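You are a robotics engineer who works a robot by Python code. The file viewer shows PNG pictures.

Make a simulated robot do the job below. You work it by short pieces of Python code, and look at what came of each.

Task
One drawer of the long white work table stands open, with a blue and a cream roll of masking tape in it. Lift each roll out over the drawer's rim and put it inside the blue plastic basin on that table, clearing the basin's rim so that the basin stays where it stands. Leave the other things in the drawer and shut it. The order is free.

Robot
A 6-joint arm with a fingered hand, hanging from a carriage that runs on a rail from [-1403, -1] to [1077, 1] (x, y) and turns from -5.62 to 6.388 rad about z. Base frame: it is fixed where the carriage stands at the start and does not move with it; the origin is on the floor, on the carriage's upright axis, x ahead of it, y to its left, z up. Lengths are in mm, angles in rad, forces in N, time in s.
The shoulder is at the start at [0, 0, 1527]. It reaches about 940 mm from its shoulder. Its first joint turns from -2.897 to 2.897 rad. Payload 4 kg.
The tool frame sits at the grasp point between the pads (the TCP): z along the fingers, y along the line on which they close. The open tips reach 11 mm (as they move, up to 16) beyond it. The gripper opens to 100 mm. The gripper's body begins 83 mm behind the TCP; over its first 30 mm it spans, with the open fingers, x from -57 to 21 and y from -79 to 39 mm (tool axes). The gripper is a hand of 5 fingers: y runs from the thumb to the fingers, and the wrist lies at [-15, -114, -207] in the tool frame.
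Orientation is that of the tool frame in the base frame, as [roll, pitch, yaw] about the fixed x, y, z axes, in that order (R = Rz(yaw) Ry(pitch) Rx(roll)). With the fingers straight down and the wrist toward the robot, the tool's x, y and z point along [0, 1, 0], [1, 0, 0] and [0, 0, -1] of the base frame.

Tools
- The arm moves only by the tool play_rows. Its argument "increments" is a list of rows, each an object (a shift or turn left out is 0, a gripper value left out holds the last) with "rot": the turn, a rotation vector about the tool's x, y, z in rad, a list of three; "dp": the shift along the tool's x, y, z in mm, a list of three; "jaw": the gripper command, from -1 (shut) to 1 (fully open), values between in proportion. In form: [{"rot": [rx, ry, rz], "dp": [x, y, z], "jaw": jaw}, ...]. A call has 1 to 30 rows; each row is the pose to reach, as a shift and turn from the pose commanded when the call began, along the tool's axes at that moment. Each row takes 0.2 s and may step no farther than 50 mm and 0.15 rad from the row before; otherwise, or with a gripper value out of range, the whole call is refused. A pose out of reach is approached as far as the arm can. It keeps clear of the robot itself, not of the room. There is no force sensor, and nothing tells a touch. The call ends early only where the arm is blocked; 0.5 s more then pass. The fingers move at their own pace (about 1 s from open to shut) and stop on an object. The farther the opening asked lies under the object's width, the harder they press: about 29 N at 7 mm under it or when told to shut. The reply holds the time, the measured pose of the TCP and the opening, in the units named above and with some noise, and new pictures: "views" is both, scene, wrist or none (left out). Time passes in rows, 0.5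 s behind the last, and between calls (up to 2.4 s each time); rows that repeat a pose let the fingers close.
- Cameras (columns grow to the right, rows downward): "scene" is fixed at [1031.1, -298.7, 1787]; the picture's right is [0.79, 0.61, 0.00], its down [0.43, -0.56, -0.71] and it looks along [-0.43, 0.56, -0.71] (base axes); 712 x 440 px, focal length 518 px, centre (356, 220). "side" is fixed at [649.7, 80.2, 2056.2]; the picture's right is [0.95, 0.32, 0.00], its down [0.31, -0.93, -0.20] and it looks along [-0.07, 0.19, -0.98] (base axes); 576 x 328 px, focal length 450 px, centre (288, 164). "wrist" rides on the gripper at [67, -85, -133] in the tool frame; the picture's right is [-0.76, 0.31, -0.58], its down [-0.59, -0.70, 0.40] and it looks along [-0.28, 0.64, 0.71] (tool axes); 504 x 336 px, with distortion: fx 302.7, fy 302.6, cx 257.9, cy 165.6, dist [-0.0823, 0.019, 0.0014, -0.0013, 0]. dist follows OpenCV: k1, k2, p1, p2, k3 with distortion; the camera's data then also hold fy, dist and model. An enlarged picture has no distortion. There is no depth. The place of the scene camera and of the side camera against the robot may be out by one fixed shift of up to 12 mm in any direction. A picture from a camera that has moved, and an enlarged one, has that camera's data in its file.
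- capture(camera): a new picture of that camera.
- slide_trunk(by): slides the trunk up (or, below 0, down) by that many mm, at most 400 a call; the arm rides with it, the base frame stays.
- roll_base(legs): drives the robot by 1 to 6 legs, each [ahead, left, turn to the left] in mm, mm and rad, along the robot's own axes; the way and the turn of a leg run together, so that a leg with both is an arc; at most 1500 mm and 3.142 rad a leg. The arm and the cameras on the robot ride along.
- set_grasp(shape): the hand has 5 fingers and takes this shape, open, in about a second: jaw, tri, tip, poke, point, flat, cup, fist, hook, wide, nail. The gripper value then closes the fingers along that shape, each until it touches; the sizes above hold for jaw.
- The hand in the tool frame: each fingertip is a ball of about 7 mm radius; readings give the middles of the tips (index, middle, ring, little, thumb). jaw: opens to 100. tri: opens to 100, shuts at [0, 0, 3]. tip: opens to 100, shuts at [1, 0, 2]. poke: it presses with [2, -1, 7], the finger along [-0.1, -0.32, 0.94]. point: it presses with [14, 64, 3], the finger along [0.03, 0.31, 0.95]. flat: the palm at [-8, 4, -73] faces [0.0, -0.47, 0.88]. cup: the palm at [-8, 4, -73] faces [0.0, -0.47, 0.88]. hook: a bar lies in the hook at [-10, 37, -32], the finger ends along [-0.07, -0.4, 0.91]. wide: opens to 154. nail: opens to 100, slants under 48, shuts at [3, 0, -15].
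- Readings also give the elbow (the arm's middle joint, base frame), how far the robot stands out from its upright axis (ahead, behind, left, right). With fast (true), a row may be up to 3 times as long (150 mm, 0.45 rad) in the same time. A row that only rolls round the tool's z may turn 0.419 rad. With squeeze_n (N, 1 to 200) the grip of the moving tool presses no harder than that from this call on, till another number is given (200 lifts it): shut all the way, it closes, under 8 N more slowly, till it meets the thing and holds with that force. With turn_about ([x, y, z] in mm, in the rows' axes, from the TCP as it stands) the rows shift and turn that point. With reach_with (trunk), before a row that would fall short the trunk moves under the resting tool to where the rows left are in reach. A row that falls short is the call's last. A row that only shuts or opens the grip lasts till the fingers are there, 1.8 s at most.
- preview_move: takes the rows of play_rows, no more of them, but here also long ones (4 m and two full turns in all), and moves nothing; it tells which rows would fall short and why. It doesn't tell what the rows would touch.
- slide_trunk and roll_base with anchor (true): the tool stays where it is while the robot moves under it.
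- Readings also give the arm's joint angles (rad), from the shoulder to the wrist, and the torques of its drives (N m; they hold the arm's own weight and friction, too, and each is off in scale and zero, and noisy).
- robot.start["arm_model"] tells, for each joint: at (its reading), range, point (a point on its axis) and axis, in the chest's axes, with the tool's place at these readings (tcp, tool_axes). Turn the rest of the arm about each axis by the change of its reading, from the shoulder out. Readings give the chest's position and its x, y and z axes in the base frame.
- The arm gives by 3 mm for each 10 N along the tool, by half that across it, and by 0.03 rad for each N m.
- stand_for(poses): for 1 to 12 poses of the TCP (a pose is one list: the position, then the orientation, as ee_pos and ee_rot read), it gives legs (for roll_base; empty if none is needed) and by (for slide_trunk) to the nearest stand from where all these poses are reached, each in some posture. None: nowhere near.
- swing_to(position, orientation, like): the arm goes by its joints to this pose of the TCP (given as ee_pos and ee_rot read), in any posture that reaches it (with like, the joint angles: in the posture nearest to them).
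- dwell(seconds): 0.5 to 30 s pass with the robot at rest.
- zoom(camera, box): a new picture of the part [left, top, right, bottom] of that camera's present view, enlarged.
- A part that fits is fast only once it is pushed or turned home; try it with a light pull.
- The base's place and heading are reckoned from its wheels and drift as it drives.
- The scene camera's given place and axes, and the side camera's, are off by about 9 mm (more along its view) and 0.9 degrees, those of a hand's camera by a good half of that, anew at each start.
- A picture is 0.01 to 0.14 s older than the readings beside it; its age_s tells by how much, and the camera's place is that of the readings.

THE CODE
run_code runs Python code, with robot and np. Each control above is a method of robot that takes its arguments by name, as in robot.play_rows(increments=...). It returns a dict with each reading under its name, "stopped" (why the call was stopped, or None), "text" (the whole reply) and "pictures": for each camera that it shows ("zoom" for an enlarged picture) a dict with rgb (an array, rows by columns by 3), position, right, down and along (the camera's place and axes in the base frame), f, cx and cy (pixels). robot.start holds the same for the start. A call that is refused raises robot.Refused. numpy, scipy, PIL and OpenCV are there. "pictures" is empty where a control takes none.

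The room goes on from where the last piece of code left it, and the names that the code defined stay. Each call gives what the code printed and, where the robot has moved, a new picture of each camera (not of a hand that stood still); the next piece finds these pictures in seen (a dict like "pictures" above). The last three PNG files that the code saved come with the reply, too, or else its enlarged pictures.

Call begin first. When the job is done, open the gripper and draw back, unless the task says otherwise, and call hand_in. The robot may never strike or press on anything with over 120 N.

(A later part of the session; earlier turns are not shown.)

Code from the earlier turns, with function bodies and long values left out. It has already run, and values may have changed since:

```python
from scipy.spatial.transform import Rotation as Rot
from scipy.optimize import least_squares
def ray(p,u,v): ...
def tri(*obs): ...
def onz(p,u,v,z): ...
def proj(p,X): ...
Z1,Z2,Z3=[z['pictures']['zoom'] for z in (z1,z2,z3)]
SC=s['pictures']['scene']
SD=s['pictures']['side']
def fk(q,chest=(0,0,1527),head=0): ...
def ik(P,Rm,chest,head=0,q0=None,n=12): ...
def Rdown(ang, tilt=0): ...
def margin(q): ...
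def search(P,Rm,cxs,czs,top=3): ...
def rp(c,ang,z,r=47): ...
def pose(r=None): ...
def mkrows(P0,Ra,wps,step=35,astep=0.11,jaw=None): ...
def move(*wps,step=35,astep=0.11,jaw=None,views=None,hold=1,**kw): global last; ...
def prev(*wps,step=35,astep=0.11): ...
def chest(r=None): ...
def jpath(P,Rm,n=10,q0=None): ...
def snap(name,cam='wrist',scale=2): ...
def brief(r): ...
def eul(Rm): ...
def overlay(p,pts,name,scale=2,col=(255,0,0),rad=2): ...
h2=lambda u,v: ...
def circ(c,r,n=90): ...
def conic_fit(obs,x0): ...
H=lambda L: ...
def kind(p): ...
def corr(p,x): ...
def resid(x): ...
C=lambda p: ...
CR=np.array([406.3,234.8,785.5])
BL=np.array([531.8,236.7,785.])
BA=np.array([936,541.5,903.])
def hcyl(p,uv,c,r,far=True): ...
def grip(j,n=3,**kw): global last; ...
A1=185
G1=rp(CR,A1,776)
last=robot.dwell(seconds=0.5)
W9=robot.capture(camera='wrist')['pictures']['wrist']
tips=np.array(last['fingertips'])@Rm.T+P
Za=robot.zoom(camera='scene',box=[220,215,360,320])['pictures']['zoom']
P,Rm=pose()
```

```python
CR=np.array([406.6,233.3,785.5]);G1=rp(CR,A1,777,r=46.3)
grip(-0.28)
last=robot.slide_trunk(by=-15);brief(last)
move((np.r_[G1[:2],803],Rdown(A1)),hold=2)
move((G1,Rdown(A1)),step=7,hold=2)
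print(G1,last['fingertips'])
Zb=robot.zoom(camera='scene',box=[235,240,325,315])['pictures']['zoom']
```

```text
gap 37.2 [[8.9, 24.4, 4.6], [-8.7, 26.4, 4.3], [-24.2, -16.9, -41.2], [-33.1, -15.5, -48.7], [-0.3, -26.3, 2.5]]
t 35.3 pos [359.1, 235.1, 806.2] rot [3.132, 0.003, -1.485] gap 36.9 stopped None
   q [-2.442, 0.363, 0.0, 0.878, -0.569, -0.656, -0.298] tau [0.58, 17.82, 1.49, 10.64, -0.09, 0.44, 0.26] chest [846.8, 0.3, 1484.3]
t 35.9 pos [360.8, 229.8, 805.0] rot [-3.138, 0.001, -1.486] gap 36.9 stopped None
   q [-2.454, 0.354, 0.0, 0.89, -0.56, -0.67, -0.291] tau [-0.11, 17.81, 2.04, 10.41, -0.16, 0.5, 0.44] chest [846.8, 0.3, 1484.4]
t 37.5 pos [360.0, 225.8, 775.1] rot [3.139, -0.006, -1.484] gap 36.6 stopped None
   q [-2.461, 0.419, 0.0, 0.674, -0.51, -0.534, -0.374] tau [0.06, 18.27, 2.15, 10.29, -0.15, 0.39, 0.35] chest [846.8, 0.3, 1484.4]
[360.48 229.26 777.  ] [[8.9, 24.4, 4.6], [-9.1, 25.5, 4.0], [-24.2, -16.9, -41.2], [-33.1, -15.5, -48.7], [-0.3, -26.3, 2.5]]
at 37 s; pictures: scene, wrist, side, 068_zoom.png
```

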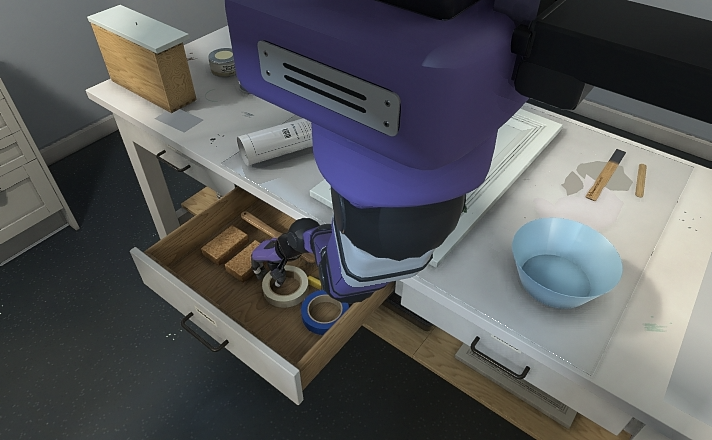

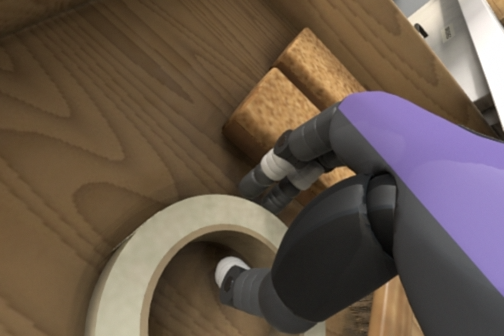

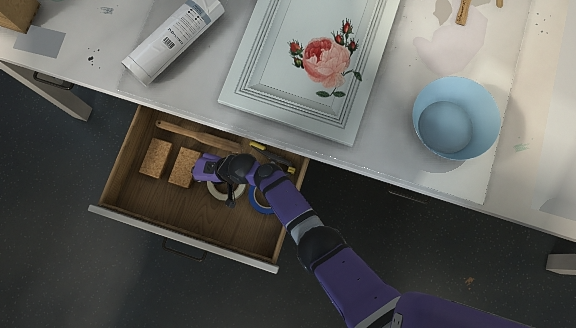

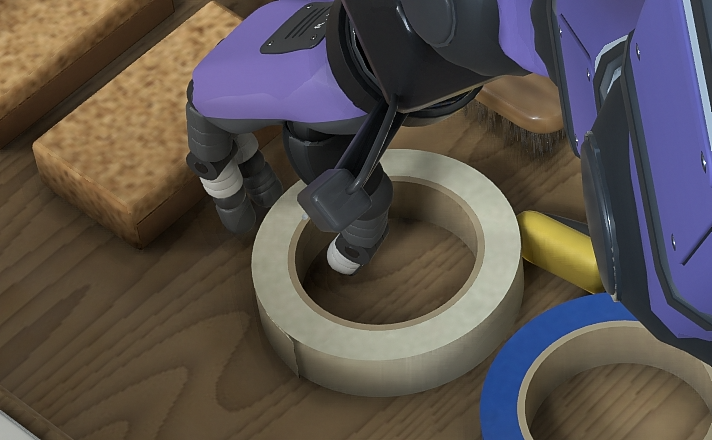

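```python
move((np.array([360.3,228.5,776.0]),Rdown(A1)),hold=2)
grip(-1,n=5);brief(last)
P,Rm=pose();Pg1=P.copy()
move((P+[0,0,25],Rm),step=6,hold=3);print(last['fingertips'])
Zb=robot.zoom(camera='scene',box=[235,230,335,315])['pictures']['zoom']
```

```text
t 38.1 pos [361.6, 230.7, 775.0] rot [-3.137, -0.001, -1.484] gap 36.6 stopped None
   q [-2.459, 0.421, 0.0, 0.677, -0.506, -0.545, -0.379] tau [0.86, 18.99, 1.75, 9.61, -0.12, 0.46, 0.34] chest [846.9, 0.3, 1484.4]
gap 10.2 [[9.4, 12.3, 3.3], [-10.0, 10.2, 4.2], [-23.3, -20.8, -51.3], [-30.5, -17.8, -60.8], [0.0, -11.8, 1.0]]
t 40.4 pos [361.7, 230.6, 774.8] rot [-3.139, -0.001, -1.484] gap 10.2 stopped None
   q [-2.459, 0.421, 0.0, 0.675, -0.506, -0.543, -0.379] tau [0.2, 18.87, 1.6, 10.12, -0.13, 0.48, 0.37] chest [846.9, 0.2, 1484.4]
t 42.2 pos [360.4, 230.1, 800.6] rot [-3.139, -0.001, -1.485] gap 10.0 stopped None
   q [-2.454, 0.365, 0.0, 0.86, -0.552, -0.653, -0.304] tau [0.31, 17.99, 1.9, 10.44, -0.11, 0.49, 0.4] chest [846.9, 0.2, 1484.4]
[[7.7, 10.8, 3.0], [-10.0, 10.2, 4.2], [-22.6, -20.6, -54.4], [-32.4, -16.9, -63.3], [-0.2, -11.9, 1.8]]
at 42 s; pictures: scene, wrist, side, 073_zoom.png
```

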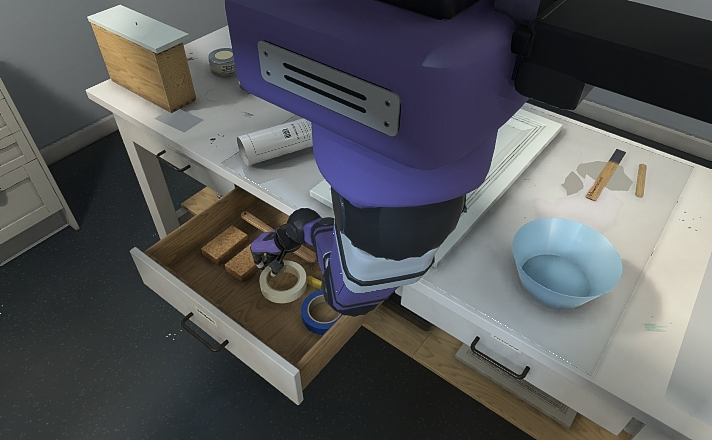

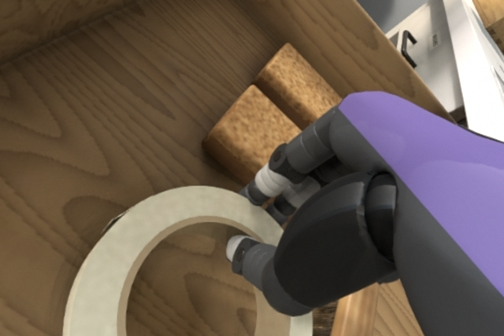

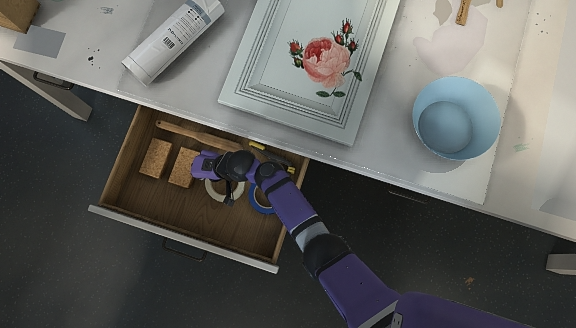

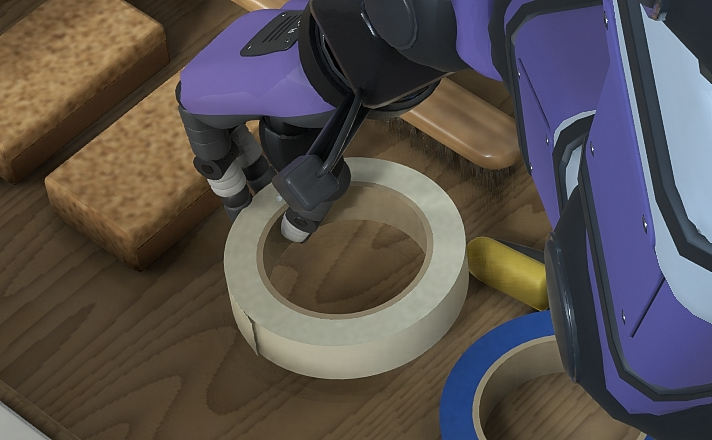

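```python
last=robot.slide_trunk(by=155);brief(last)
P,Rm=pose()
move((np.array([400,235,1030.]),Rdown(178)),step=20,hold=3);print(last['fingertips'])
Wa=snap('wa');ra=last
P,Rm=pose();c=P+Rm@[0,-47,0]
u,v=proj(C(SC),c)[0];Zs=robot.zoom(camera='scene',box=[int(u-60),int(v-45),int(u+60),int(v+45)])['pictures']['zoom']
u,v=proj(C(SD),c)[0];Zd=robot.zoom(camera='side',box=[int(u-55),int(v-35),int(u+55),int(v+35)])['pictures']['zoom']
def ring_pts(c,Rr,r,dz=0,n=48):
    return circ([0,0,dz],r,n)@Rr.T+c
ct=P+Rm@[0,-46.5,-10]
overlay(C(Zs),np.r_[ring_pts(ct,Rm,37.5),ring_pts(ct,Rm,56.3),ring_pts(ct,Rm,56.3,24)],'zs',scale=1,rad=1)
overlay(C(Wa),np.r_[ring_pts(ct,Rm,37.5),ring_pts(ct,Rm,56.3)],'wa')
```

```text
t 44.7 pos [360.3, 229.6, 954.1] rot [-3.139, 0.001, -1.484] gap 10.1 stopped None
   q [-2.454, 0.361, 0.0, 0.873, -0.557, -0.66, -0.298] tau [0.35, 17.27, 1.79, 10.72, -0.19, 0.33, 0.39] chest [847.3, 0.3, 1637.5]
t 46.4 pos [398.8, 234.2, 1031.7] rot [3.141, -0.001, -1.606] gap 9.5 stopped None
   q [-2.381, 0.176, 0.0, 1.386, -0.716, -0.915, -0.01] tau [-0.01, 14.8, 1.54, 11.41, 0.27, 0.53, 0.34] chest [847.3, 0.3, 1637.5]
[[9.8, 10.2, 2.2], [-8.5, 10.6, 4.0], [-22.6, -20.6, -54.4], [-32.4, -16.9, -63.3], [-1.0, -13.0, 2.5]]
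at 46 s; pictures: scene, wrist, side, zs.png, wa.png
```

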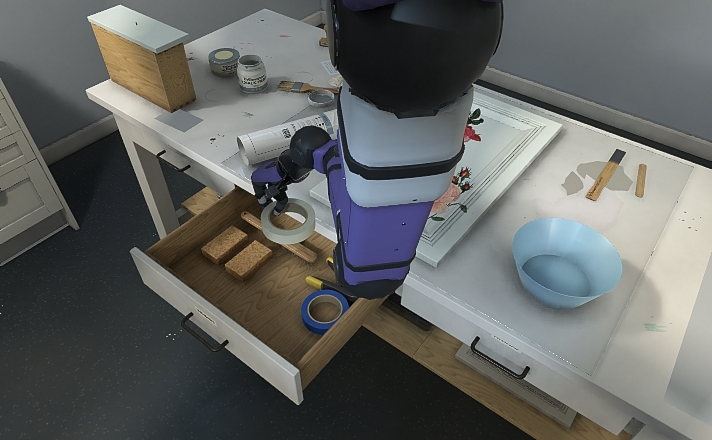

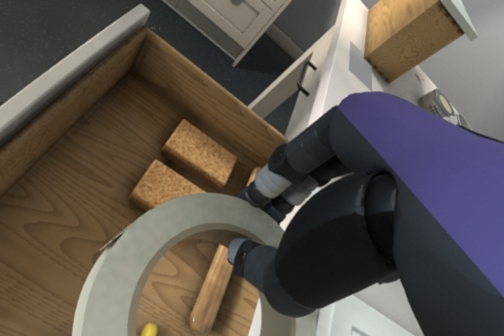

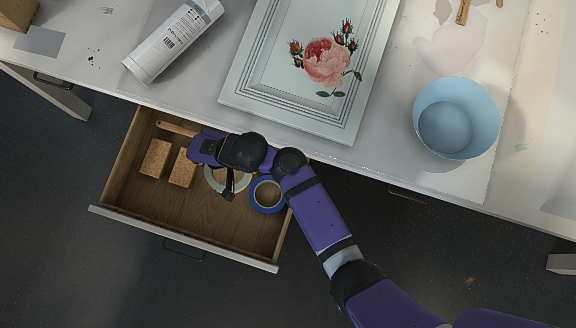

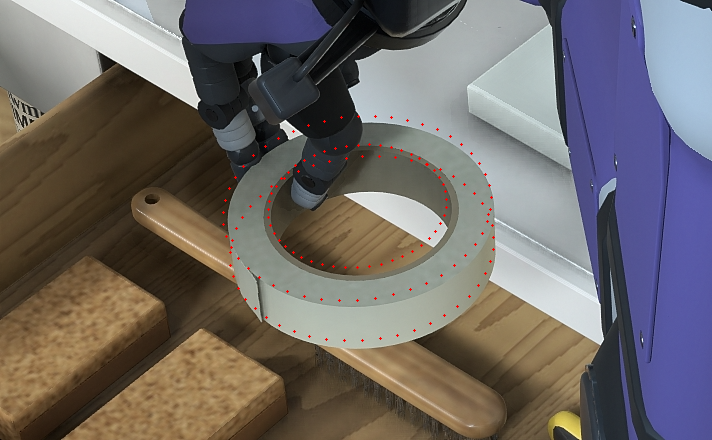

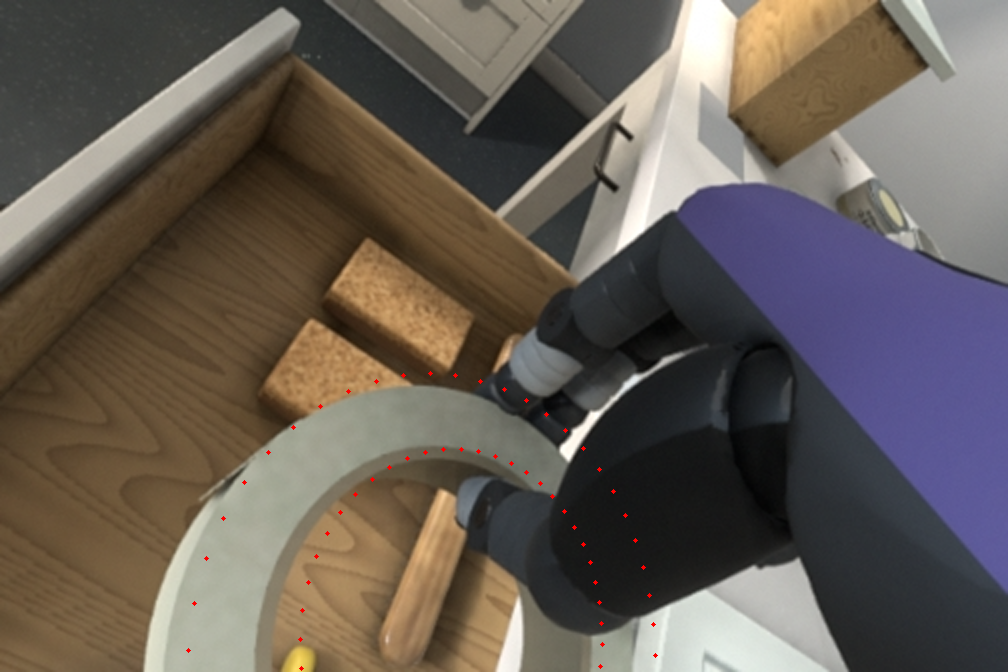

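```python
def fit_held(obs,P,Rm):
    def f(x):
        Rr=Rm@Rot.from_rotvec([x[3],x[4],0]).as_matrix();c=P+Rm@x[:3];n=Rr[:,2];out=[]
        for p,L,r_,dz in obs:
            for uv in L:
                o,d=ray(C(p),*uv);cc=c+n*dz;X=o+d*((cc-o)@n)/(d@n);out.append(np.linalg.norm(X-cc)-r_)
        return out
    r=least_squares(f,[0,-47,-10,0,0]);print('top centre in tool',r.x[:3],'tilt deg',np.degrees(r.x[3:]),'rms',np.std(r.fun));return r.x
hx=fit_held([(Wa,H([(430,385),(330,405),(240,478),(168,620)]),56.3,0),(Wa,H([(445,456),(360,482),(300,550),(273,640)]),37.5,0),
  (Zs,[(228,215),(385,123),(494,205),(360,306)],56.3,0),(Zs,[(270,217),(375,148),(450,207),(360,275)],37.5,0),(Zs,[(360,349)],56.3,24)],P,Rm)
A2=100
Q1=rp(BA,A2,1060,r=38)
wps=[(np.array([480,260,1055.]),Rdown(165)),(np.array([620,370,1060.]),Rdown(138)),(np.array([780,490,1060.]),Rdown(115)),(Q1,Rdown(A2))]
for w in wps:print(ik(w[0],w[1],(847,0,1637),q0=[-1.8,0.1,0,1.4,-0.6,-0.9,0]))
prev(*wps,step=26)
```

```text
top centre in tool [  2.2  -50.54 -10.08] tilt deg [ 1.59 -1.77] rms 0.7121070116500066
[array([-2.22,  0.01,  0.  ,  1.67, -0.77, -1.01,  0.13])]
[array([-1.83, -0.06,  0.  ,  1.76, -0.69, -1.03,  0.14])]
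[array([-1.47,  0.1 ,  0.  ,  1.57, -0.62, -1.01,  0.1 ])]
[array([-1.25,  0.35,  0.  ,  1.23, -0.5 , -0.93,  0.01])]
26 every row is in reach
fingertips at the last pose, as now bent (base frame): [[918.0, 590.0, 1058.0], [934.0, 594.0, 1057.0], [955.0, 566.0, 1116.0], [963.0, 571.0, 1124.0], [932.0, 570.0, 1059.0]]
at 46 s; pictures: scene, wrist, side
```

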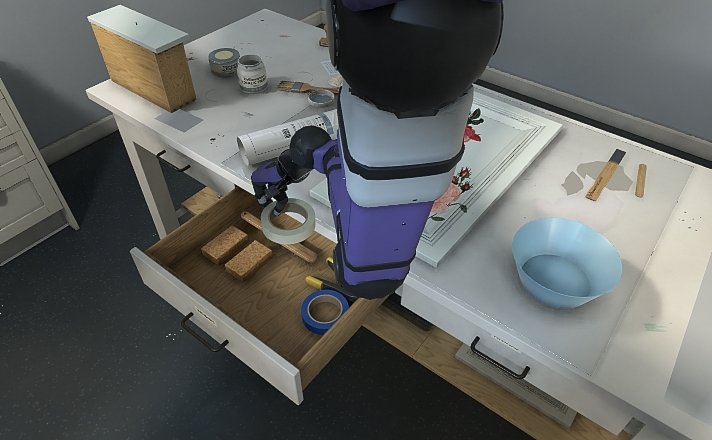

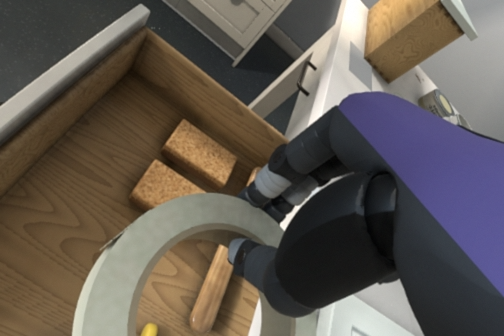

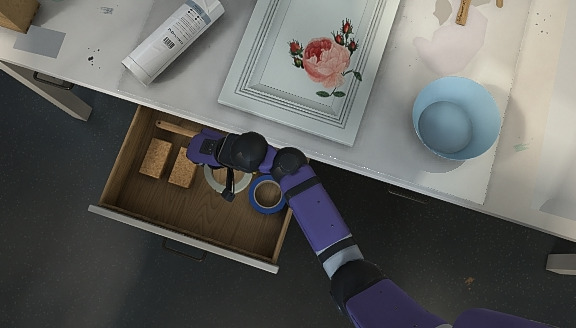

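```python
R2=Rdown(A2);Q1=BA+R2@[-2,41.5,0];Q1[2]=1060
wps[-1]=(Q1,R2)
move(*wps,step=26,hold=3);print(Q1,last['fingertips'])
Wb=robot.capture(camera='wrist')['pictures']['wrist']
P,Rm=pose();ct=P+Rm@hx[:3]
overlay(C(Wb),np.r_[ring_pts(ct,Rm,37.5),circ([*BA[:2],985.6],109.5,60),circ(BA,73,40)],'wb')
Zd=robot.zoom(camera='side',box=[385,60,545,175])['pictures']['zoom']
```

```text
t 52.2 pos [930.2, 586.3, 1061.3] rot [3.136, 0.002, -2.962] gap 9.8 stopped None
   q [-1.248, 0.372, 0.0, 1.201, -0.496, -0.922, -0.003] tau [0.45, 18.49, 1.75, 12.98, 0.19, 0.52, 0.29] chest [847.2, 0.2, 1637.5]
[ 930.76  582.72 1060.  ] [[8.1, 10.2, 2.5], [-9.4, 9.5, 2.9], [-22.6, -20.6, -54.4], [-32.4, -16.9, -63.3], [0.4, -14.1, 3.2]]
at 52 s; pictures: scene, wrist, side, wb.png
```

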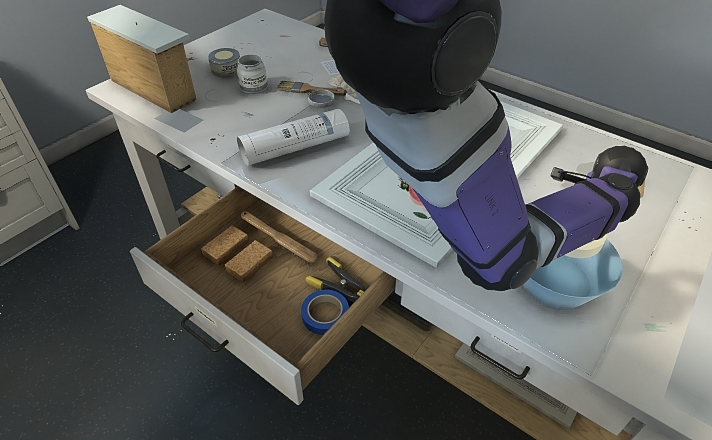

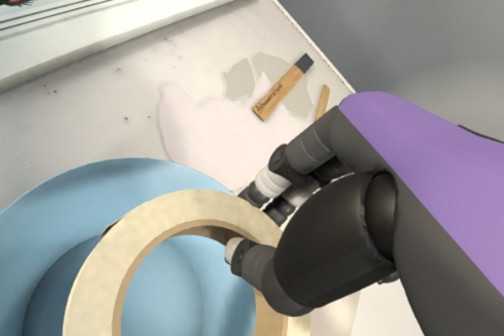

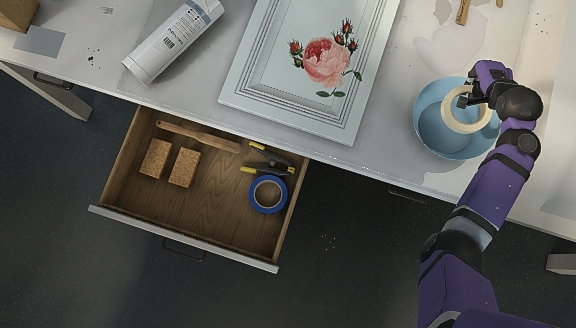

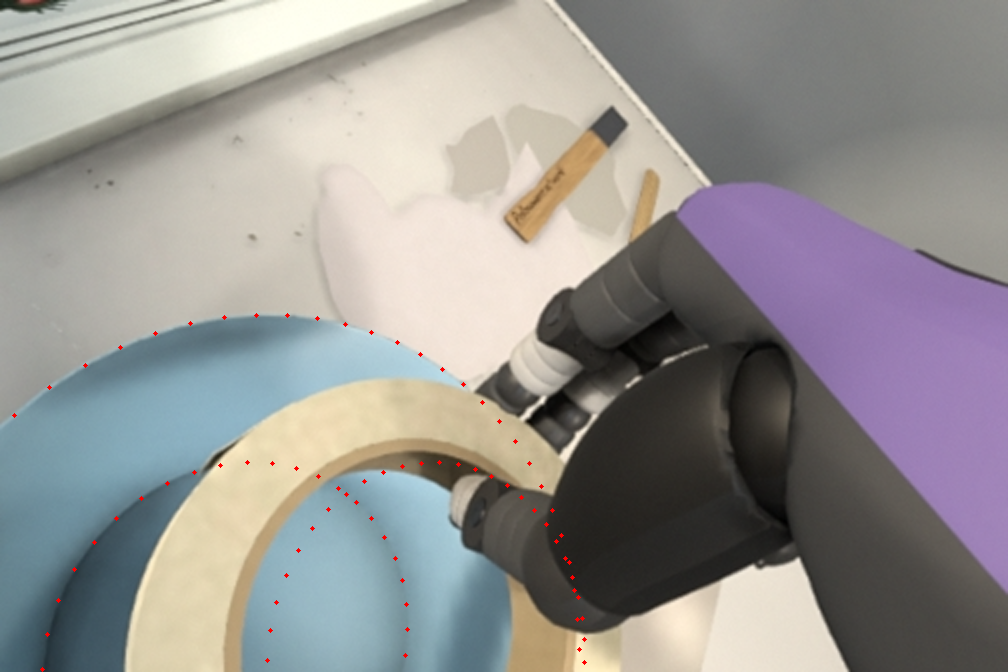

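```python
Zd=robot.zoom(camera='side',box=[420,70,520,145])['pictures']['zoom']
Zs=robot.zoom(camera='scene',box=[530,200,640,290])['pictures']['zoom']
hx2=fit_held([(Wb,H([(400,378),(290,408),(190,495),(142,600)]),56.3,0),(Wb,H([(405,450),(330,478),(268,555),(243,640),(511,610)]),37.5,0)],P,Rm)
```

```text
top centre in tool [  6.97 -47.38   7.58] tilt deg [-5.41 15.01] rms 0.5343636842031497
at 52 s; pictures: 087_zoom.png, 088_zoom.png
```

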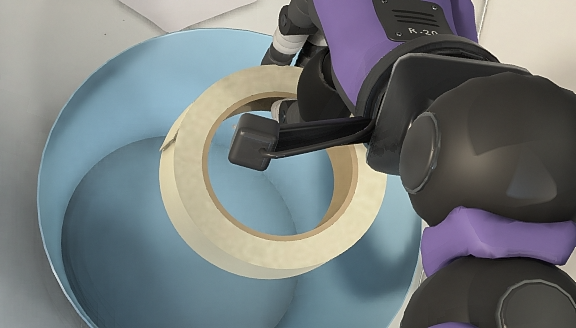

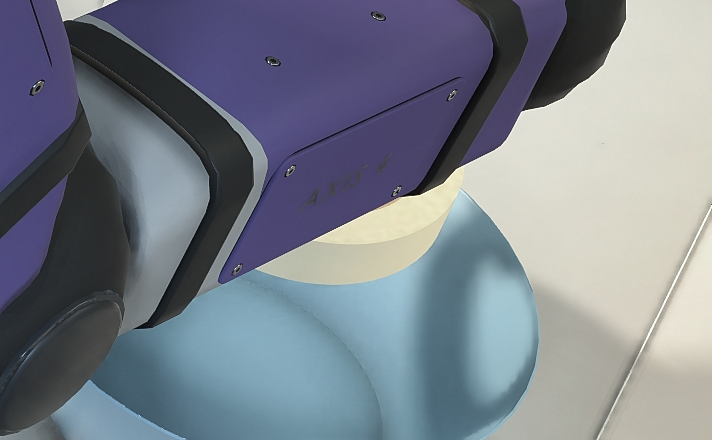

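```python
hx2=fit_held([(Wb,H([(400,378),(290,408),(190,495),(142,600)]),56.3,0),(Wb,H([(405,450),(330,478),(268,555),(243,640),(511,610)]),37.5,0),
 (Zd,[(208,160),(278,236),(357,160),(262,97)],37.5,0),(Zd,[(174,165),(280,65),(280,268),(386,180)],56.3,0),(Zd,[(160,175),(275,279)],56.3,24),
 (Zs,[(350,245),(440,210),(463,175)],56.3,0),(Zs,[(345,285),(425,255),(270,275)],56.3,24)],P,Rm)
```

```text
top centre in tool [  5.15 -47.19  -0.06] tilt deg [ 0.35 -0.13] rms 3.142682066796875
at 52 s; pictures: none, as the robot has not moved
```

```python
def fit_held(obs,P,Rm):
    def f(x):
        Rr=Rm@Rot.from_rotvec([x[3],x[4],0]).as_matrix();c=P+Rm@x[:3];n=Rr[:,2];out=[]
        for p,L,r_,dz in obs:
            for uv in L:
                o,d=ray(C(p),*uv);cc=c+n*dz;X=o+d*((cc-o)@n)/(d@n);out.append(np.linalg.norm(X-cc)-r_)
        return out
    rs=[least_squares(f,[0,-47,z,a,b]) for z in (-20,-5) for a in (-.2,.2) for b in (-.2,.2)]
    r=min(rs,key=lambda r:r.cost);print('top centre in tool',r.x[:3],'tilt deg',np.degrees(r.x[3:]),'rms',np.std(r.fun),r.fun.round(1));return r.x
o1=[(Wb,H([(400,378),(290,408),(190,495),(142,600)]),56.3,0),(Wb,H([(405,450),(330,478),(268,555),(243,640),(511,610)]),37.5,0)]
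o2=[(Zd,[(208,160),(278,236),(357,160),(262,97)],37.5,0),(Zd,[(174,165),(280,65),(280,268),(386,180)],56.3,0),(Zd,[(160,175),(275,279)],56.3,24)]
o3=[(Zs,[(350,245),(440,210),(463,175)],56.3,0),(Zs,[(345,285),(425,255),(270,275)],56.3,24)]
a=fit_held(o1+o2+o3,P,Rm);b=fit_held(o2+o3,P,Rm);c=fit_held(o1+o3,P,Rm)
def show_held(x,p,name,scale=1):
    Rr=Rm@Rot.from_rotvec([x[3],x[4],0]).as_matrix();ct=P+Rm@x[:3]
    overlay(C(p),np.r_[ring_pts(ct,Rr,37.5),ring_pts(ct,Rr,56.3),ring_pts(ct,Rr,56.3,24),np.array(last['fingertips'])[[0,1,4]]@Rm.T+P],name,scale=scale)
show_held(c,Zd,'a',2);show_held(c,Zs,'b');show_held(c,Wb,'c',2)
```

```text
top centre in tool [  5.15 -47.19  -0.06] tilt deg [ 0.35 -0.13] rms 3.1426820581145587 [  1.1  -0.5   0.3   0.7   1.    0.1  -0.1   1.1 -13.   -1.5   1.6   6.3   1.8  -2.1   1.5   0.4   2.3  -2.6  -0.4  -0.1  -1.9   1.7  -0.7   0.4  -0.6]
top centre in tool [  4.57 -48.63  -4.95] tilt deg [-4.76 -3.65] rms 1.0069991394263995 [-0.   0.7  2.3  1.1 -1.2 -1.  -0.9 -1.6  0.   0.2  0.  -1.5 -0.8  0.8  0.3  0.2]
top centre in tool [  5.96 -43.23   7.62] tilt deg [ 5.22 -0.14] rms 2.7527963746599062 [ 2.5 -1.8 -0.7  1.1  0.2 -2.5 -1.8  1.3 -7.8  0.9 -1.   5.2 -1.5  0.9 -1.4]
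at 52 s; pictures: a.png, b.png, c.png
```

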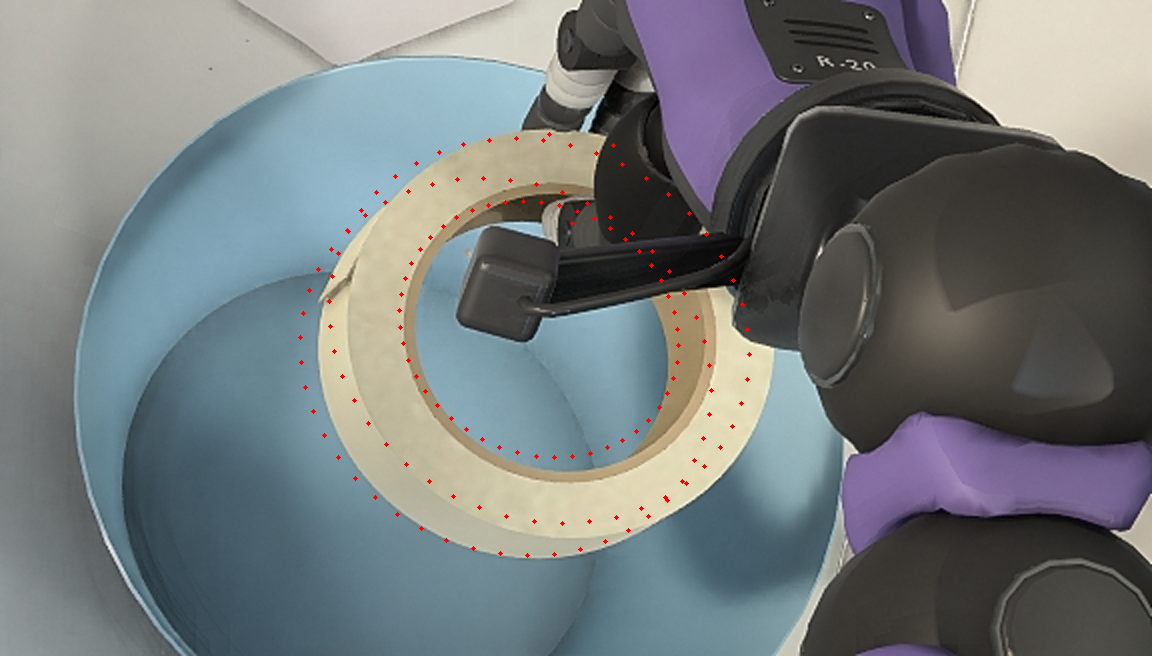

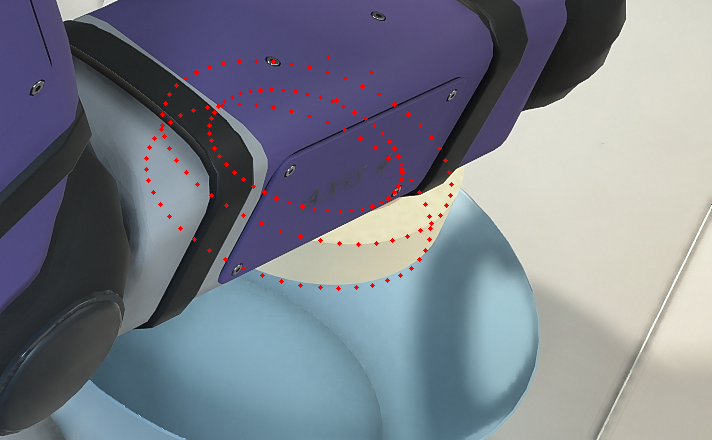

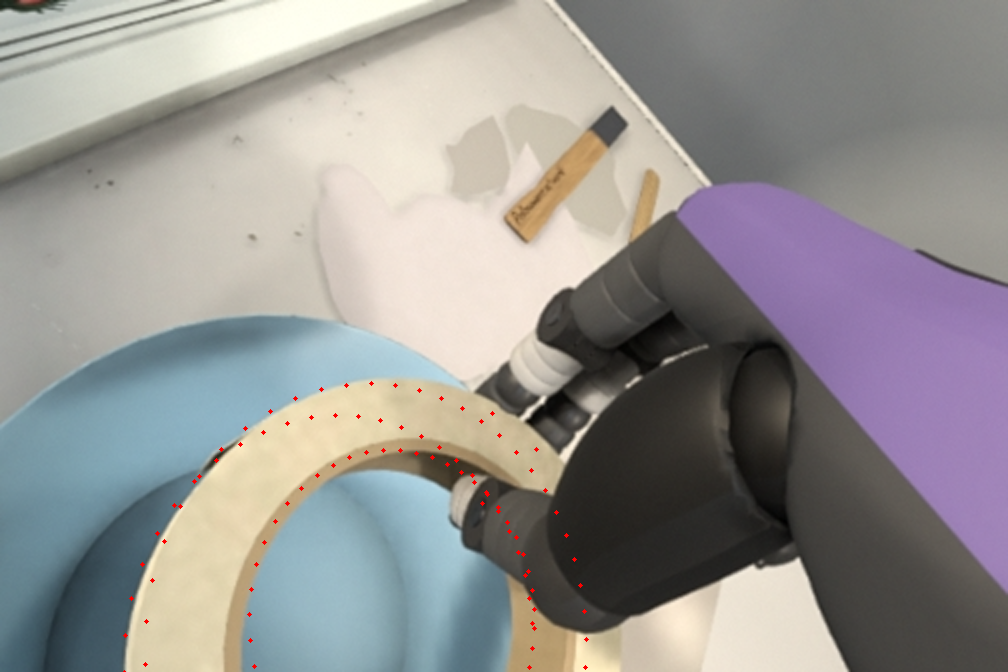

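```python
o1=[(Wb,H([(400,378),(290,408),(190,495),(142,600)]),56.3,0),(Wb,H([(405,450),(330,478),(268,555),(243,640)]),37.5,0),(Wb,H([(511,610),(390,470)]),37.5,24)]
hx=fit_held(o1+o2+o3,P,Rm)
Q1=BA+R2@[-hx[0],-hx[1]-8,0];print(Q1)
move((np.r_[Q1[:2],1050],R2),hold=2)
last=robot.slide_trunk(by=-105);brief(last)
Zd=robot.zoom(camera='side',box=[400,65,520,170])['pictures']['zoom']
```

```text
top centre in tool [  5.07 -48.75  -4.8 ] tilt deg [-3.87 -1.71] rms 0.9981566859261086 [-0.3 -0.4  0.5  0.4  0.9  1.   0.6  1.  -1.4  0.4 -0.2  0.7  3.5  1.1 -1.2 -0.6 -0.8 -0.4 -0.8  0.1  0.  -1.5 -0.   0.8  0.8  0.4]
[933.92 582.51 903.  ]
t 52.9 pos [933.7, 580.4, 1049.5] rot [-3.138, -0.002, -2.97] gap 9.8 stopped None
   q [-1.248, 0.367, 0.0, 1.175, -0.475, -0.904, -0.021] tau [0.27, 19.28, 1.59, 12.69, 0.2, 0.45, 0.35] chest [847.2, 0.2, 1637.5]
t 54.7 pos [932.5, 581.7, 946.2] rot [-3.138, -0.002, -2.97] gap 9.8 stopped None
   q [-1.246, 0.368, 0.0, 1.173, -0.476, -0.904, -0.021] tau [0.09, 19.85, 1.5, 11.82, 0.29, 0.59, 0.29] chest [846.9, -1.2, 1532.5]
at 55 s; pictures: scene, wrist, side, 091_zoom.png
```

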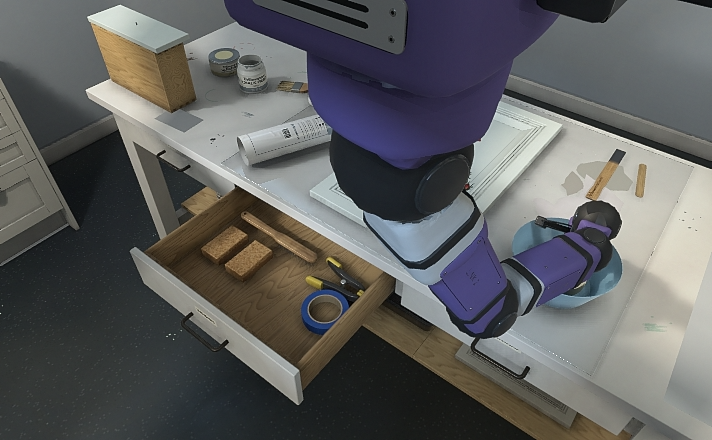

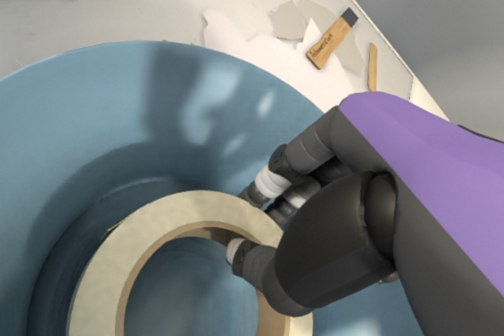

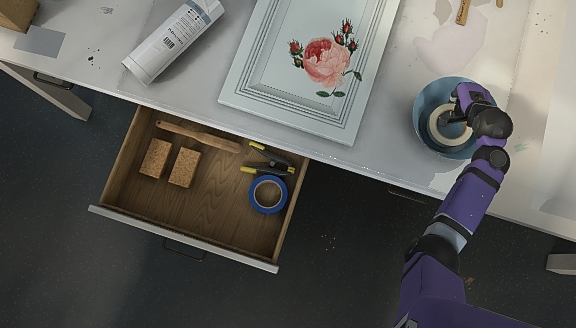

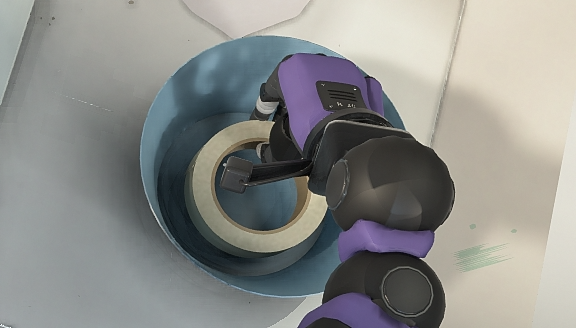

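```python
move((np.r_[Q1[:2],928],R2),step=6,hold=2)
Wc=snap('wc')
move((np.r_[Q1[:2],920.5],R2),step=3,hold=2);print(last['fingertips'])
Wd=snap('wd')
```

```text
t 56.2 pos [934.5, 582.7, 927.2] rot [-3.14, 0.004, -2.965] gap 9.3 stopped None
   q [-1.248, 0.375, 0.0, 1.105, -0.442, -0.845, -0.07] tau [0.43, 19.82, 1.75, 11.97, 0.21, 0.69, 0.37] chest [846.8, -1.2, 1532.5]
t 57.3 pos [934.1, 583.0, 921.1] rot [3.138, -0.001, -2.967] gap 9.5 stopped None
   q [-1.25, 0.377, 0.0, 1.079, -0.435, -0.819, -0.077] tau [0.5, 18.31, 1.8, 11.96, 0.15, 0.4, 0.31] chest [846.8, -1.1, 1532.5]
[[8.1, 10.2, 2.5], [-9.8, 9.9, 3.1], [-22.6, -20.6, -54.4], [-32.4, -16.9, -63.3], [-2.4, -12.6, 2.7]]
at 57 s; pictures: scene, wrist, side, wc.png, wd.png
```

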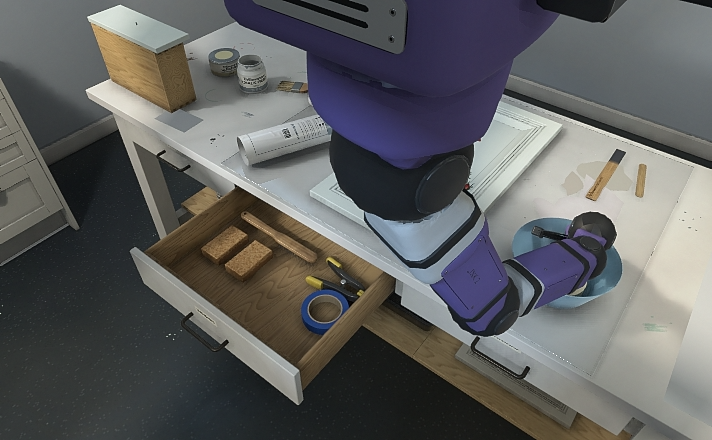

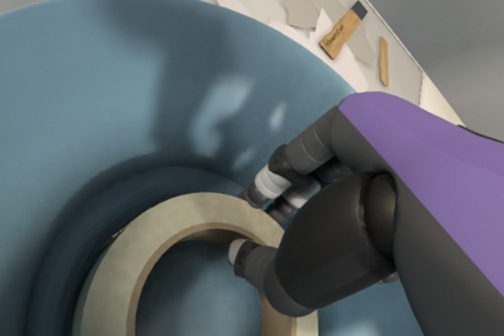

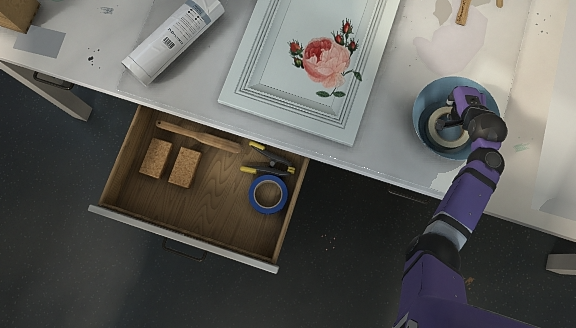

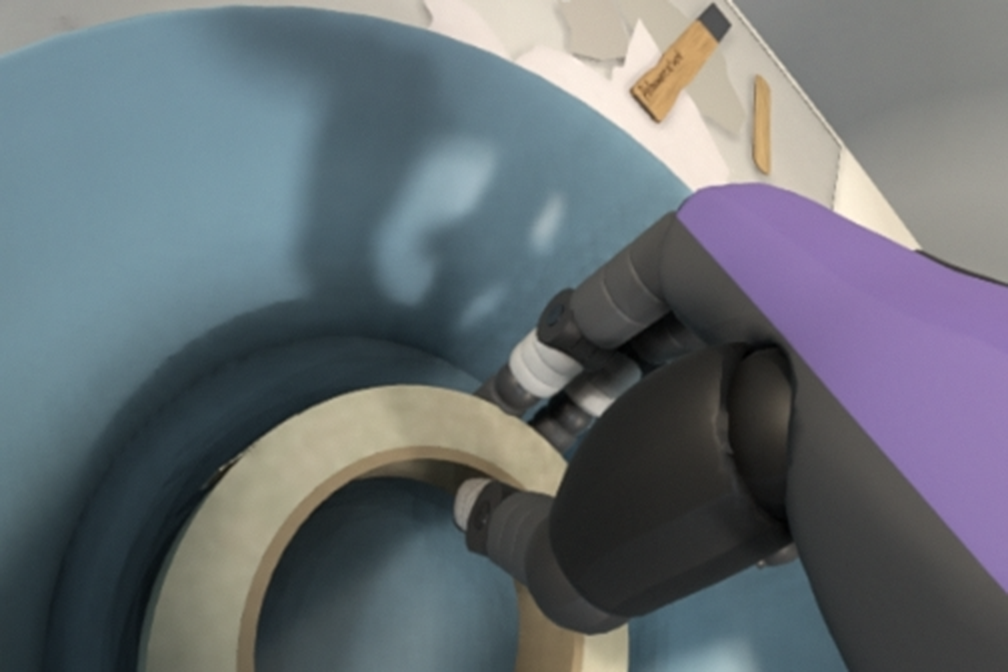

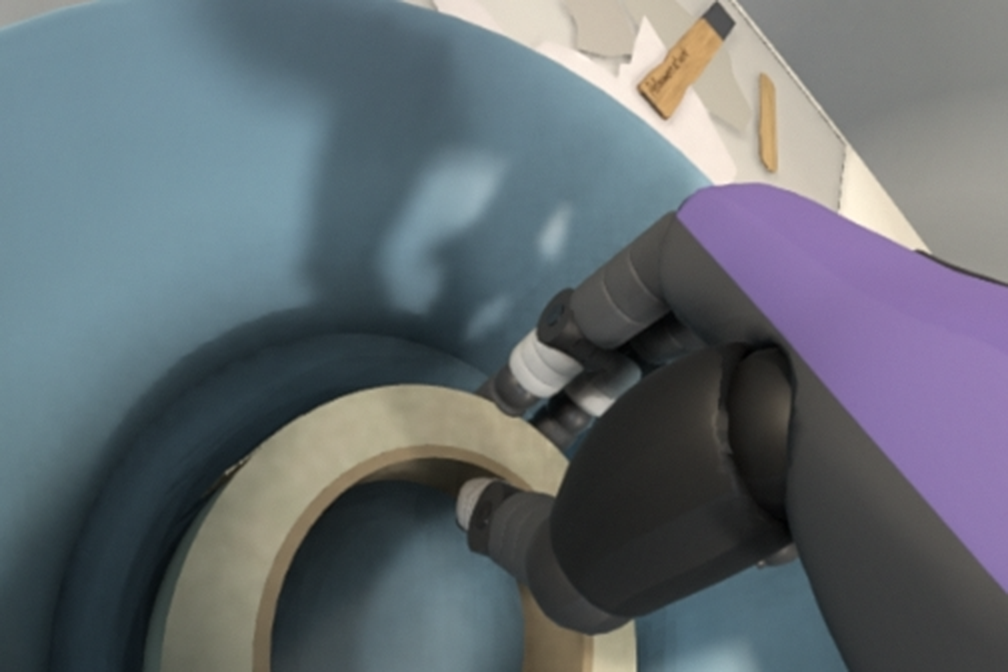

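```python
move((np.r_[Q1[:2],919],R2),step=2,hold=1)
grip(-0.55,n=2);grip(-0.34,n=3)
We=snap('we')
P,Rm=pose()
move((P+[0,0,35],R2),step=9,hold=1)
last=robot.slide_trunk(by=105);brief(last)
```

```text
t 58.0 pos [934.2, 583.0, 920.7] rot [3.136, 0.001, -2.967] gap 9.6 stopped None
   q [-1.25, 0.375, 0.0, 1.079, -0.433, -0.815, -0.079] tau [0.56, 16.71, 1.59, 9.11, 0.14, 0.2, 0.28] chest [846.8, -0.9, 1532.5]
gap 23.3 [[9.4, 17.5, 3.8], [-7.7, 19.4, 3.8], [-23.5, -15.6, -42.9], [-32.7, -15.7, -50.8], [0.1, -19.7, 3.1]]
gap 34.2 [[9.9, 23.3, 4.2], [-9.2, 24.1, 3.8], [-24.0, -16.1, -41.3], [-33.1, -15.4, -49.3], [0.1, -24.0, 2.5]]
t 62.3 pos [934.3, 581.6, 954.8] rot [3.141, -0.003, -2.967] gap 33.9 stopped None
   q [-1.237, 0.367, 0.0, 1.204, -0.508, -0.925, 0.003] tau [0.47, 19.31, 2.19, 11.12, 0.22, 0.5, 0.37] chest [846.9, -1.1, 1532.5]
t 64.1 pos [934.4, 580.9, 1059.9] rot [3.141, -0.003, -2.967] gap 33.9 stopped None
   q [-1.237, 0.365, 0.0, 1.204, -0.508, -0.925, 0.003] tau [0.63, 18.21, 1.48, 11.77, 0.03, 0.45, 0.43] chest [846.2, 0.3, 1637.0]
at 64 s; pictures: scene, wrist, side, we.png
```

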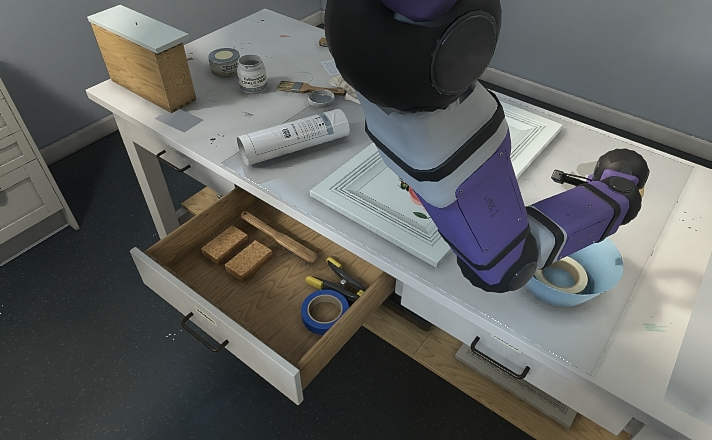

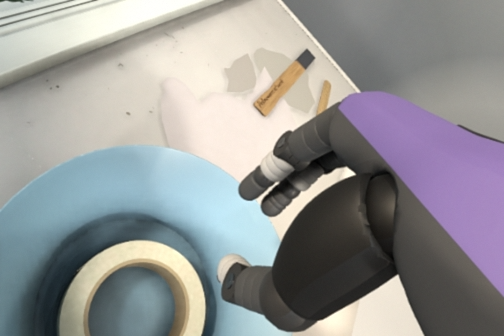

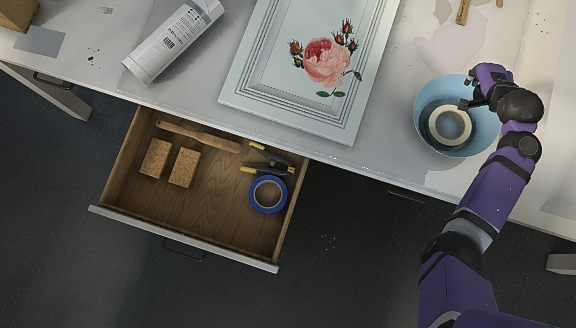

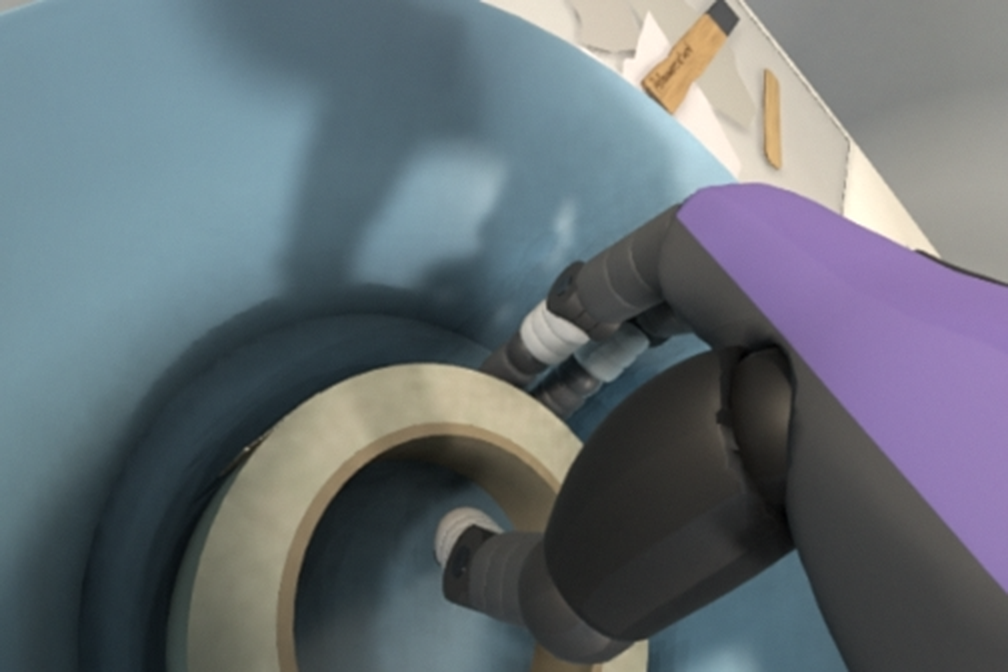

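```python
Wf=robot.capture(camera='wrist')['pictures']['wrist']
overlay(C(Wf),np.r_[circ([*BA[:2],985.6],109.5,60),circ(BA,73,40)],'wf')
wps=[(np.array([780,490,1060.]),Rdown(115)),(np.array([620,370,1050.]),Rdown(140)),(np.array([520,260,1000.]),Rdown(175)),(np.array([490,230,960.]),Rdown(190))]
move(*wps,step=35,astep=0.12,hold=2,jaw=-0.24)
Z4b=robot.zoom(camera='side',box=[380,60,540,175])['pictures']['zoom']
Z3b=robot.zoom(camera='scene',box=[490,190,650,330])['pictures']['zoom']
overlay(C(Z4b),circ([*BA[:2],985.6],109.5,60),'a',rad=1)
overlay(C(Z3b),circ([*BA[:2],985.6],109.5,60),'b',scale=1,rad=1)
```

```text
t 68.9 pos [489.7, 229.7, 958.3] rot [-3.136, -0.003, -1.392] gap 38.2 stopped None
   q [-2.145, 0.112, 0.0, 1.218, -0.929, -0.808, -0.318] tau [0.51, 12.06, 1.62, 10.57, -0.08, 0.38, 0.42] chest [846.3, 0.2, 1637.0]
at 69 s; pictures: scene, wrist, side, wf.png, a.png, b.png
```

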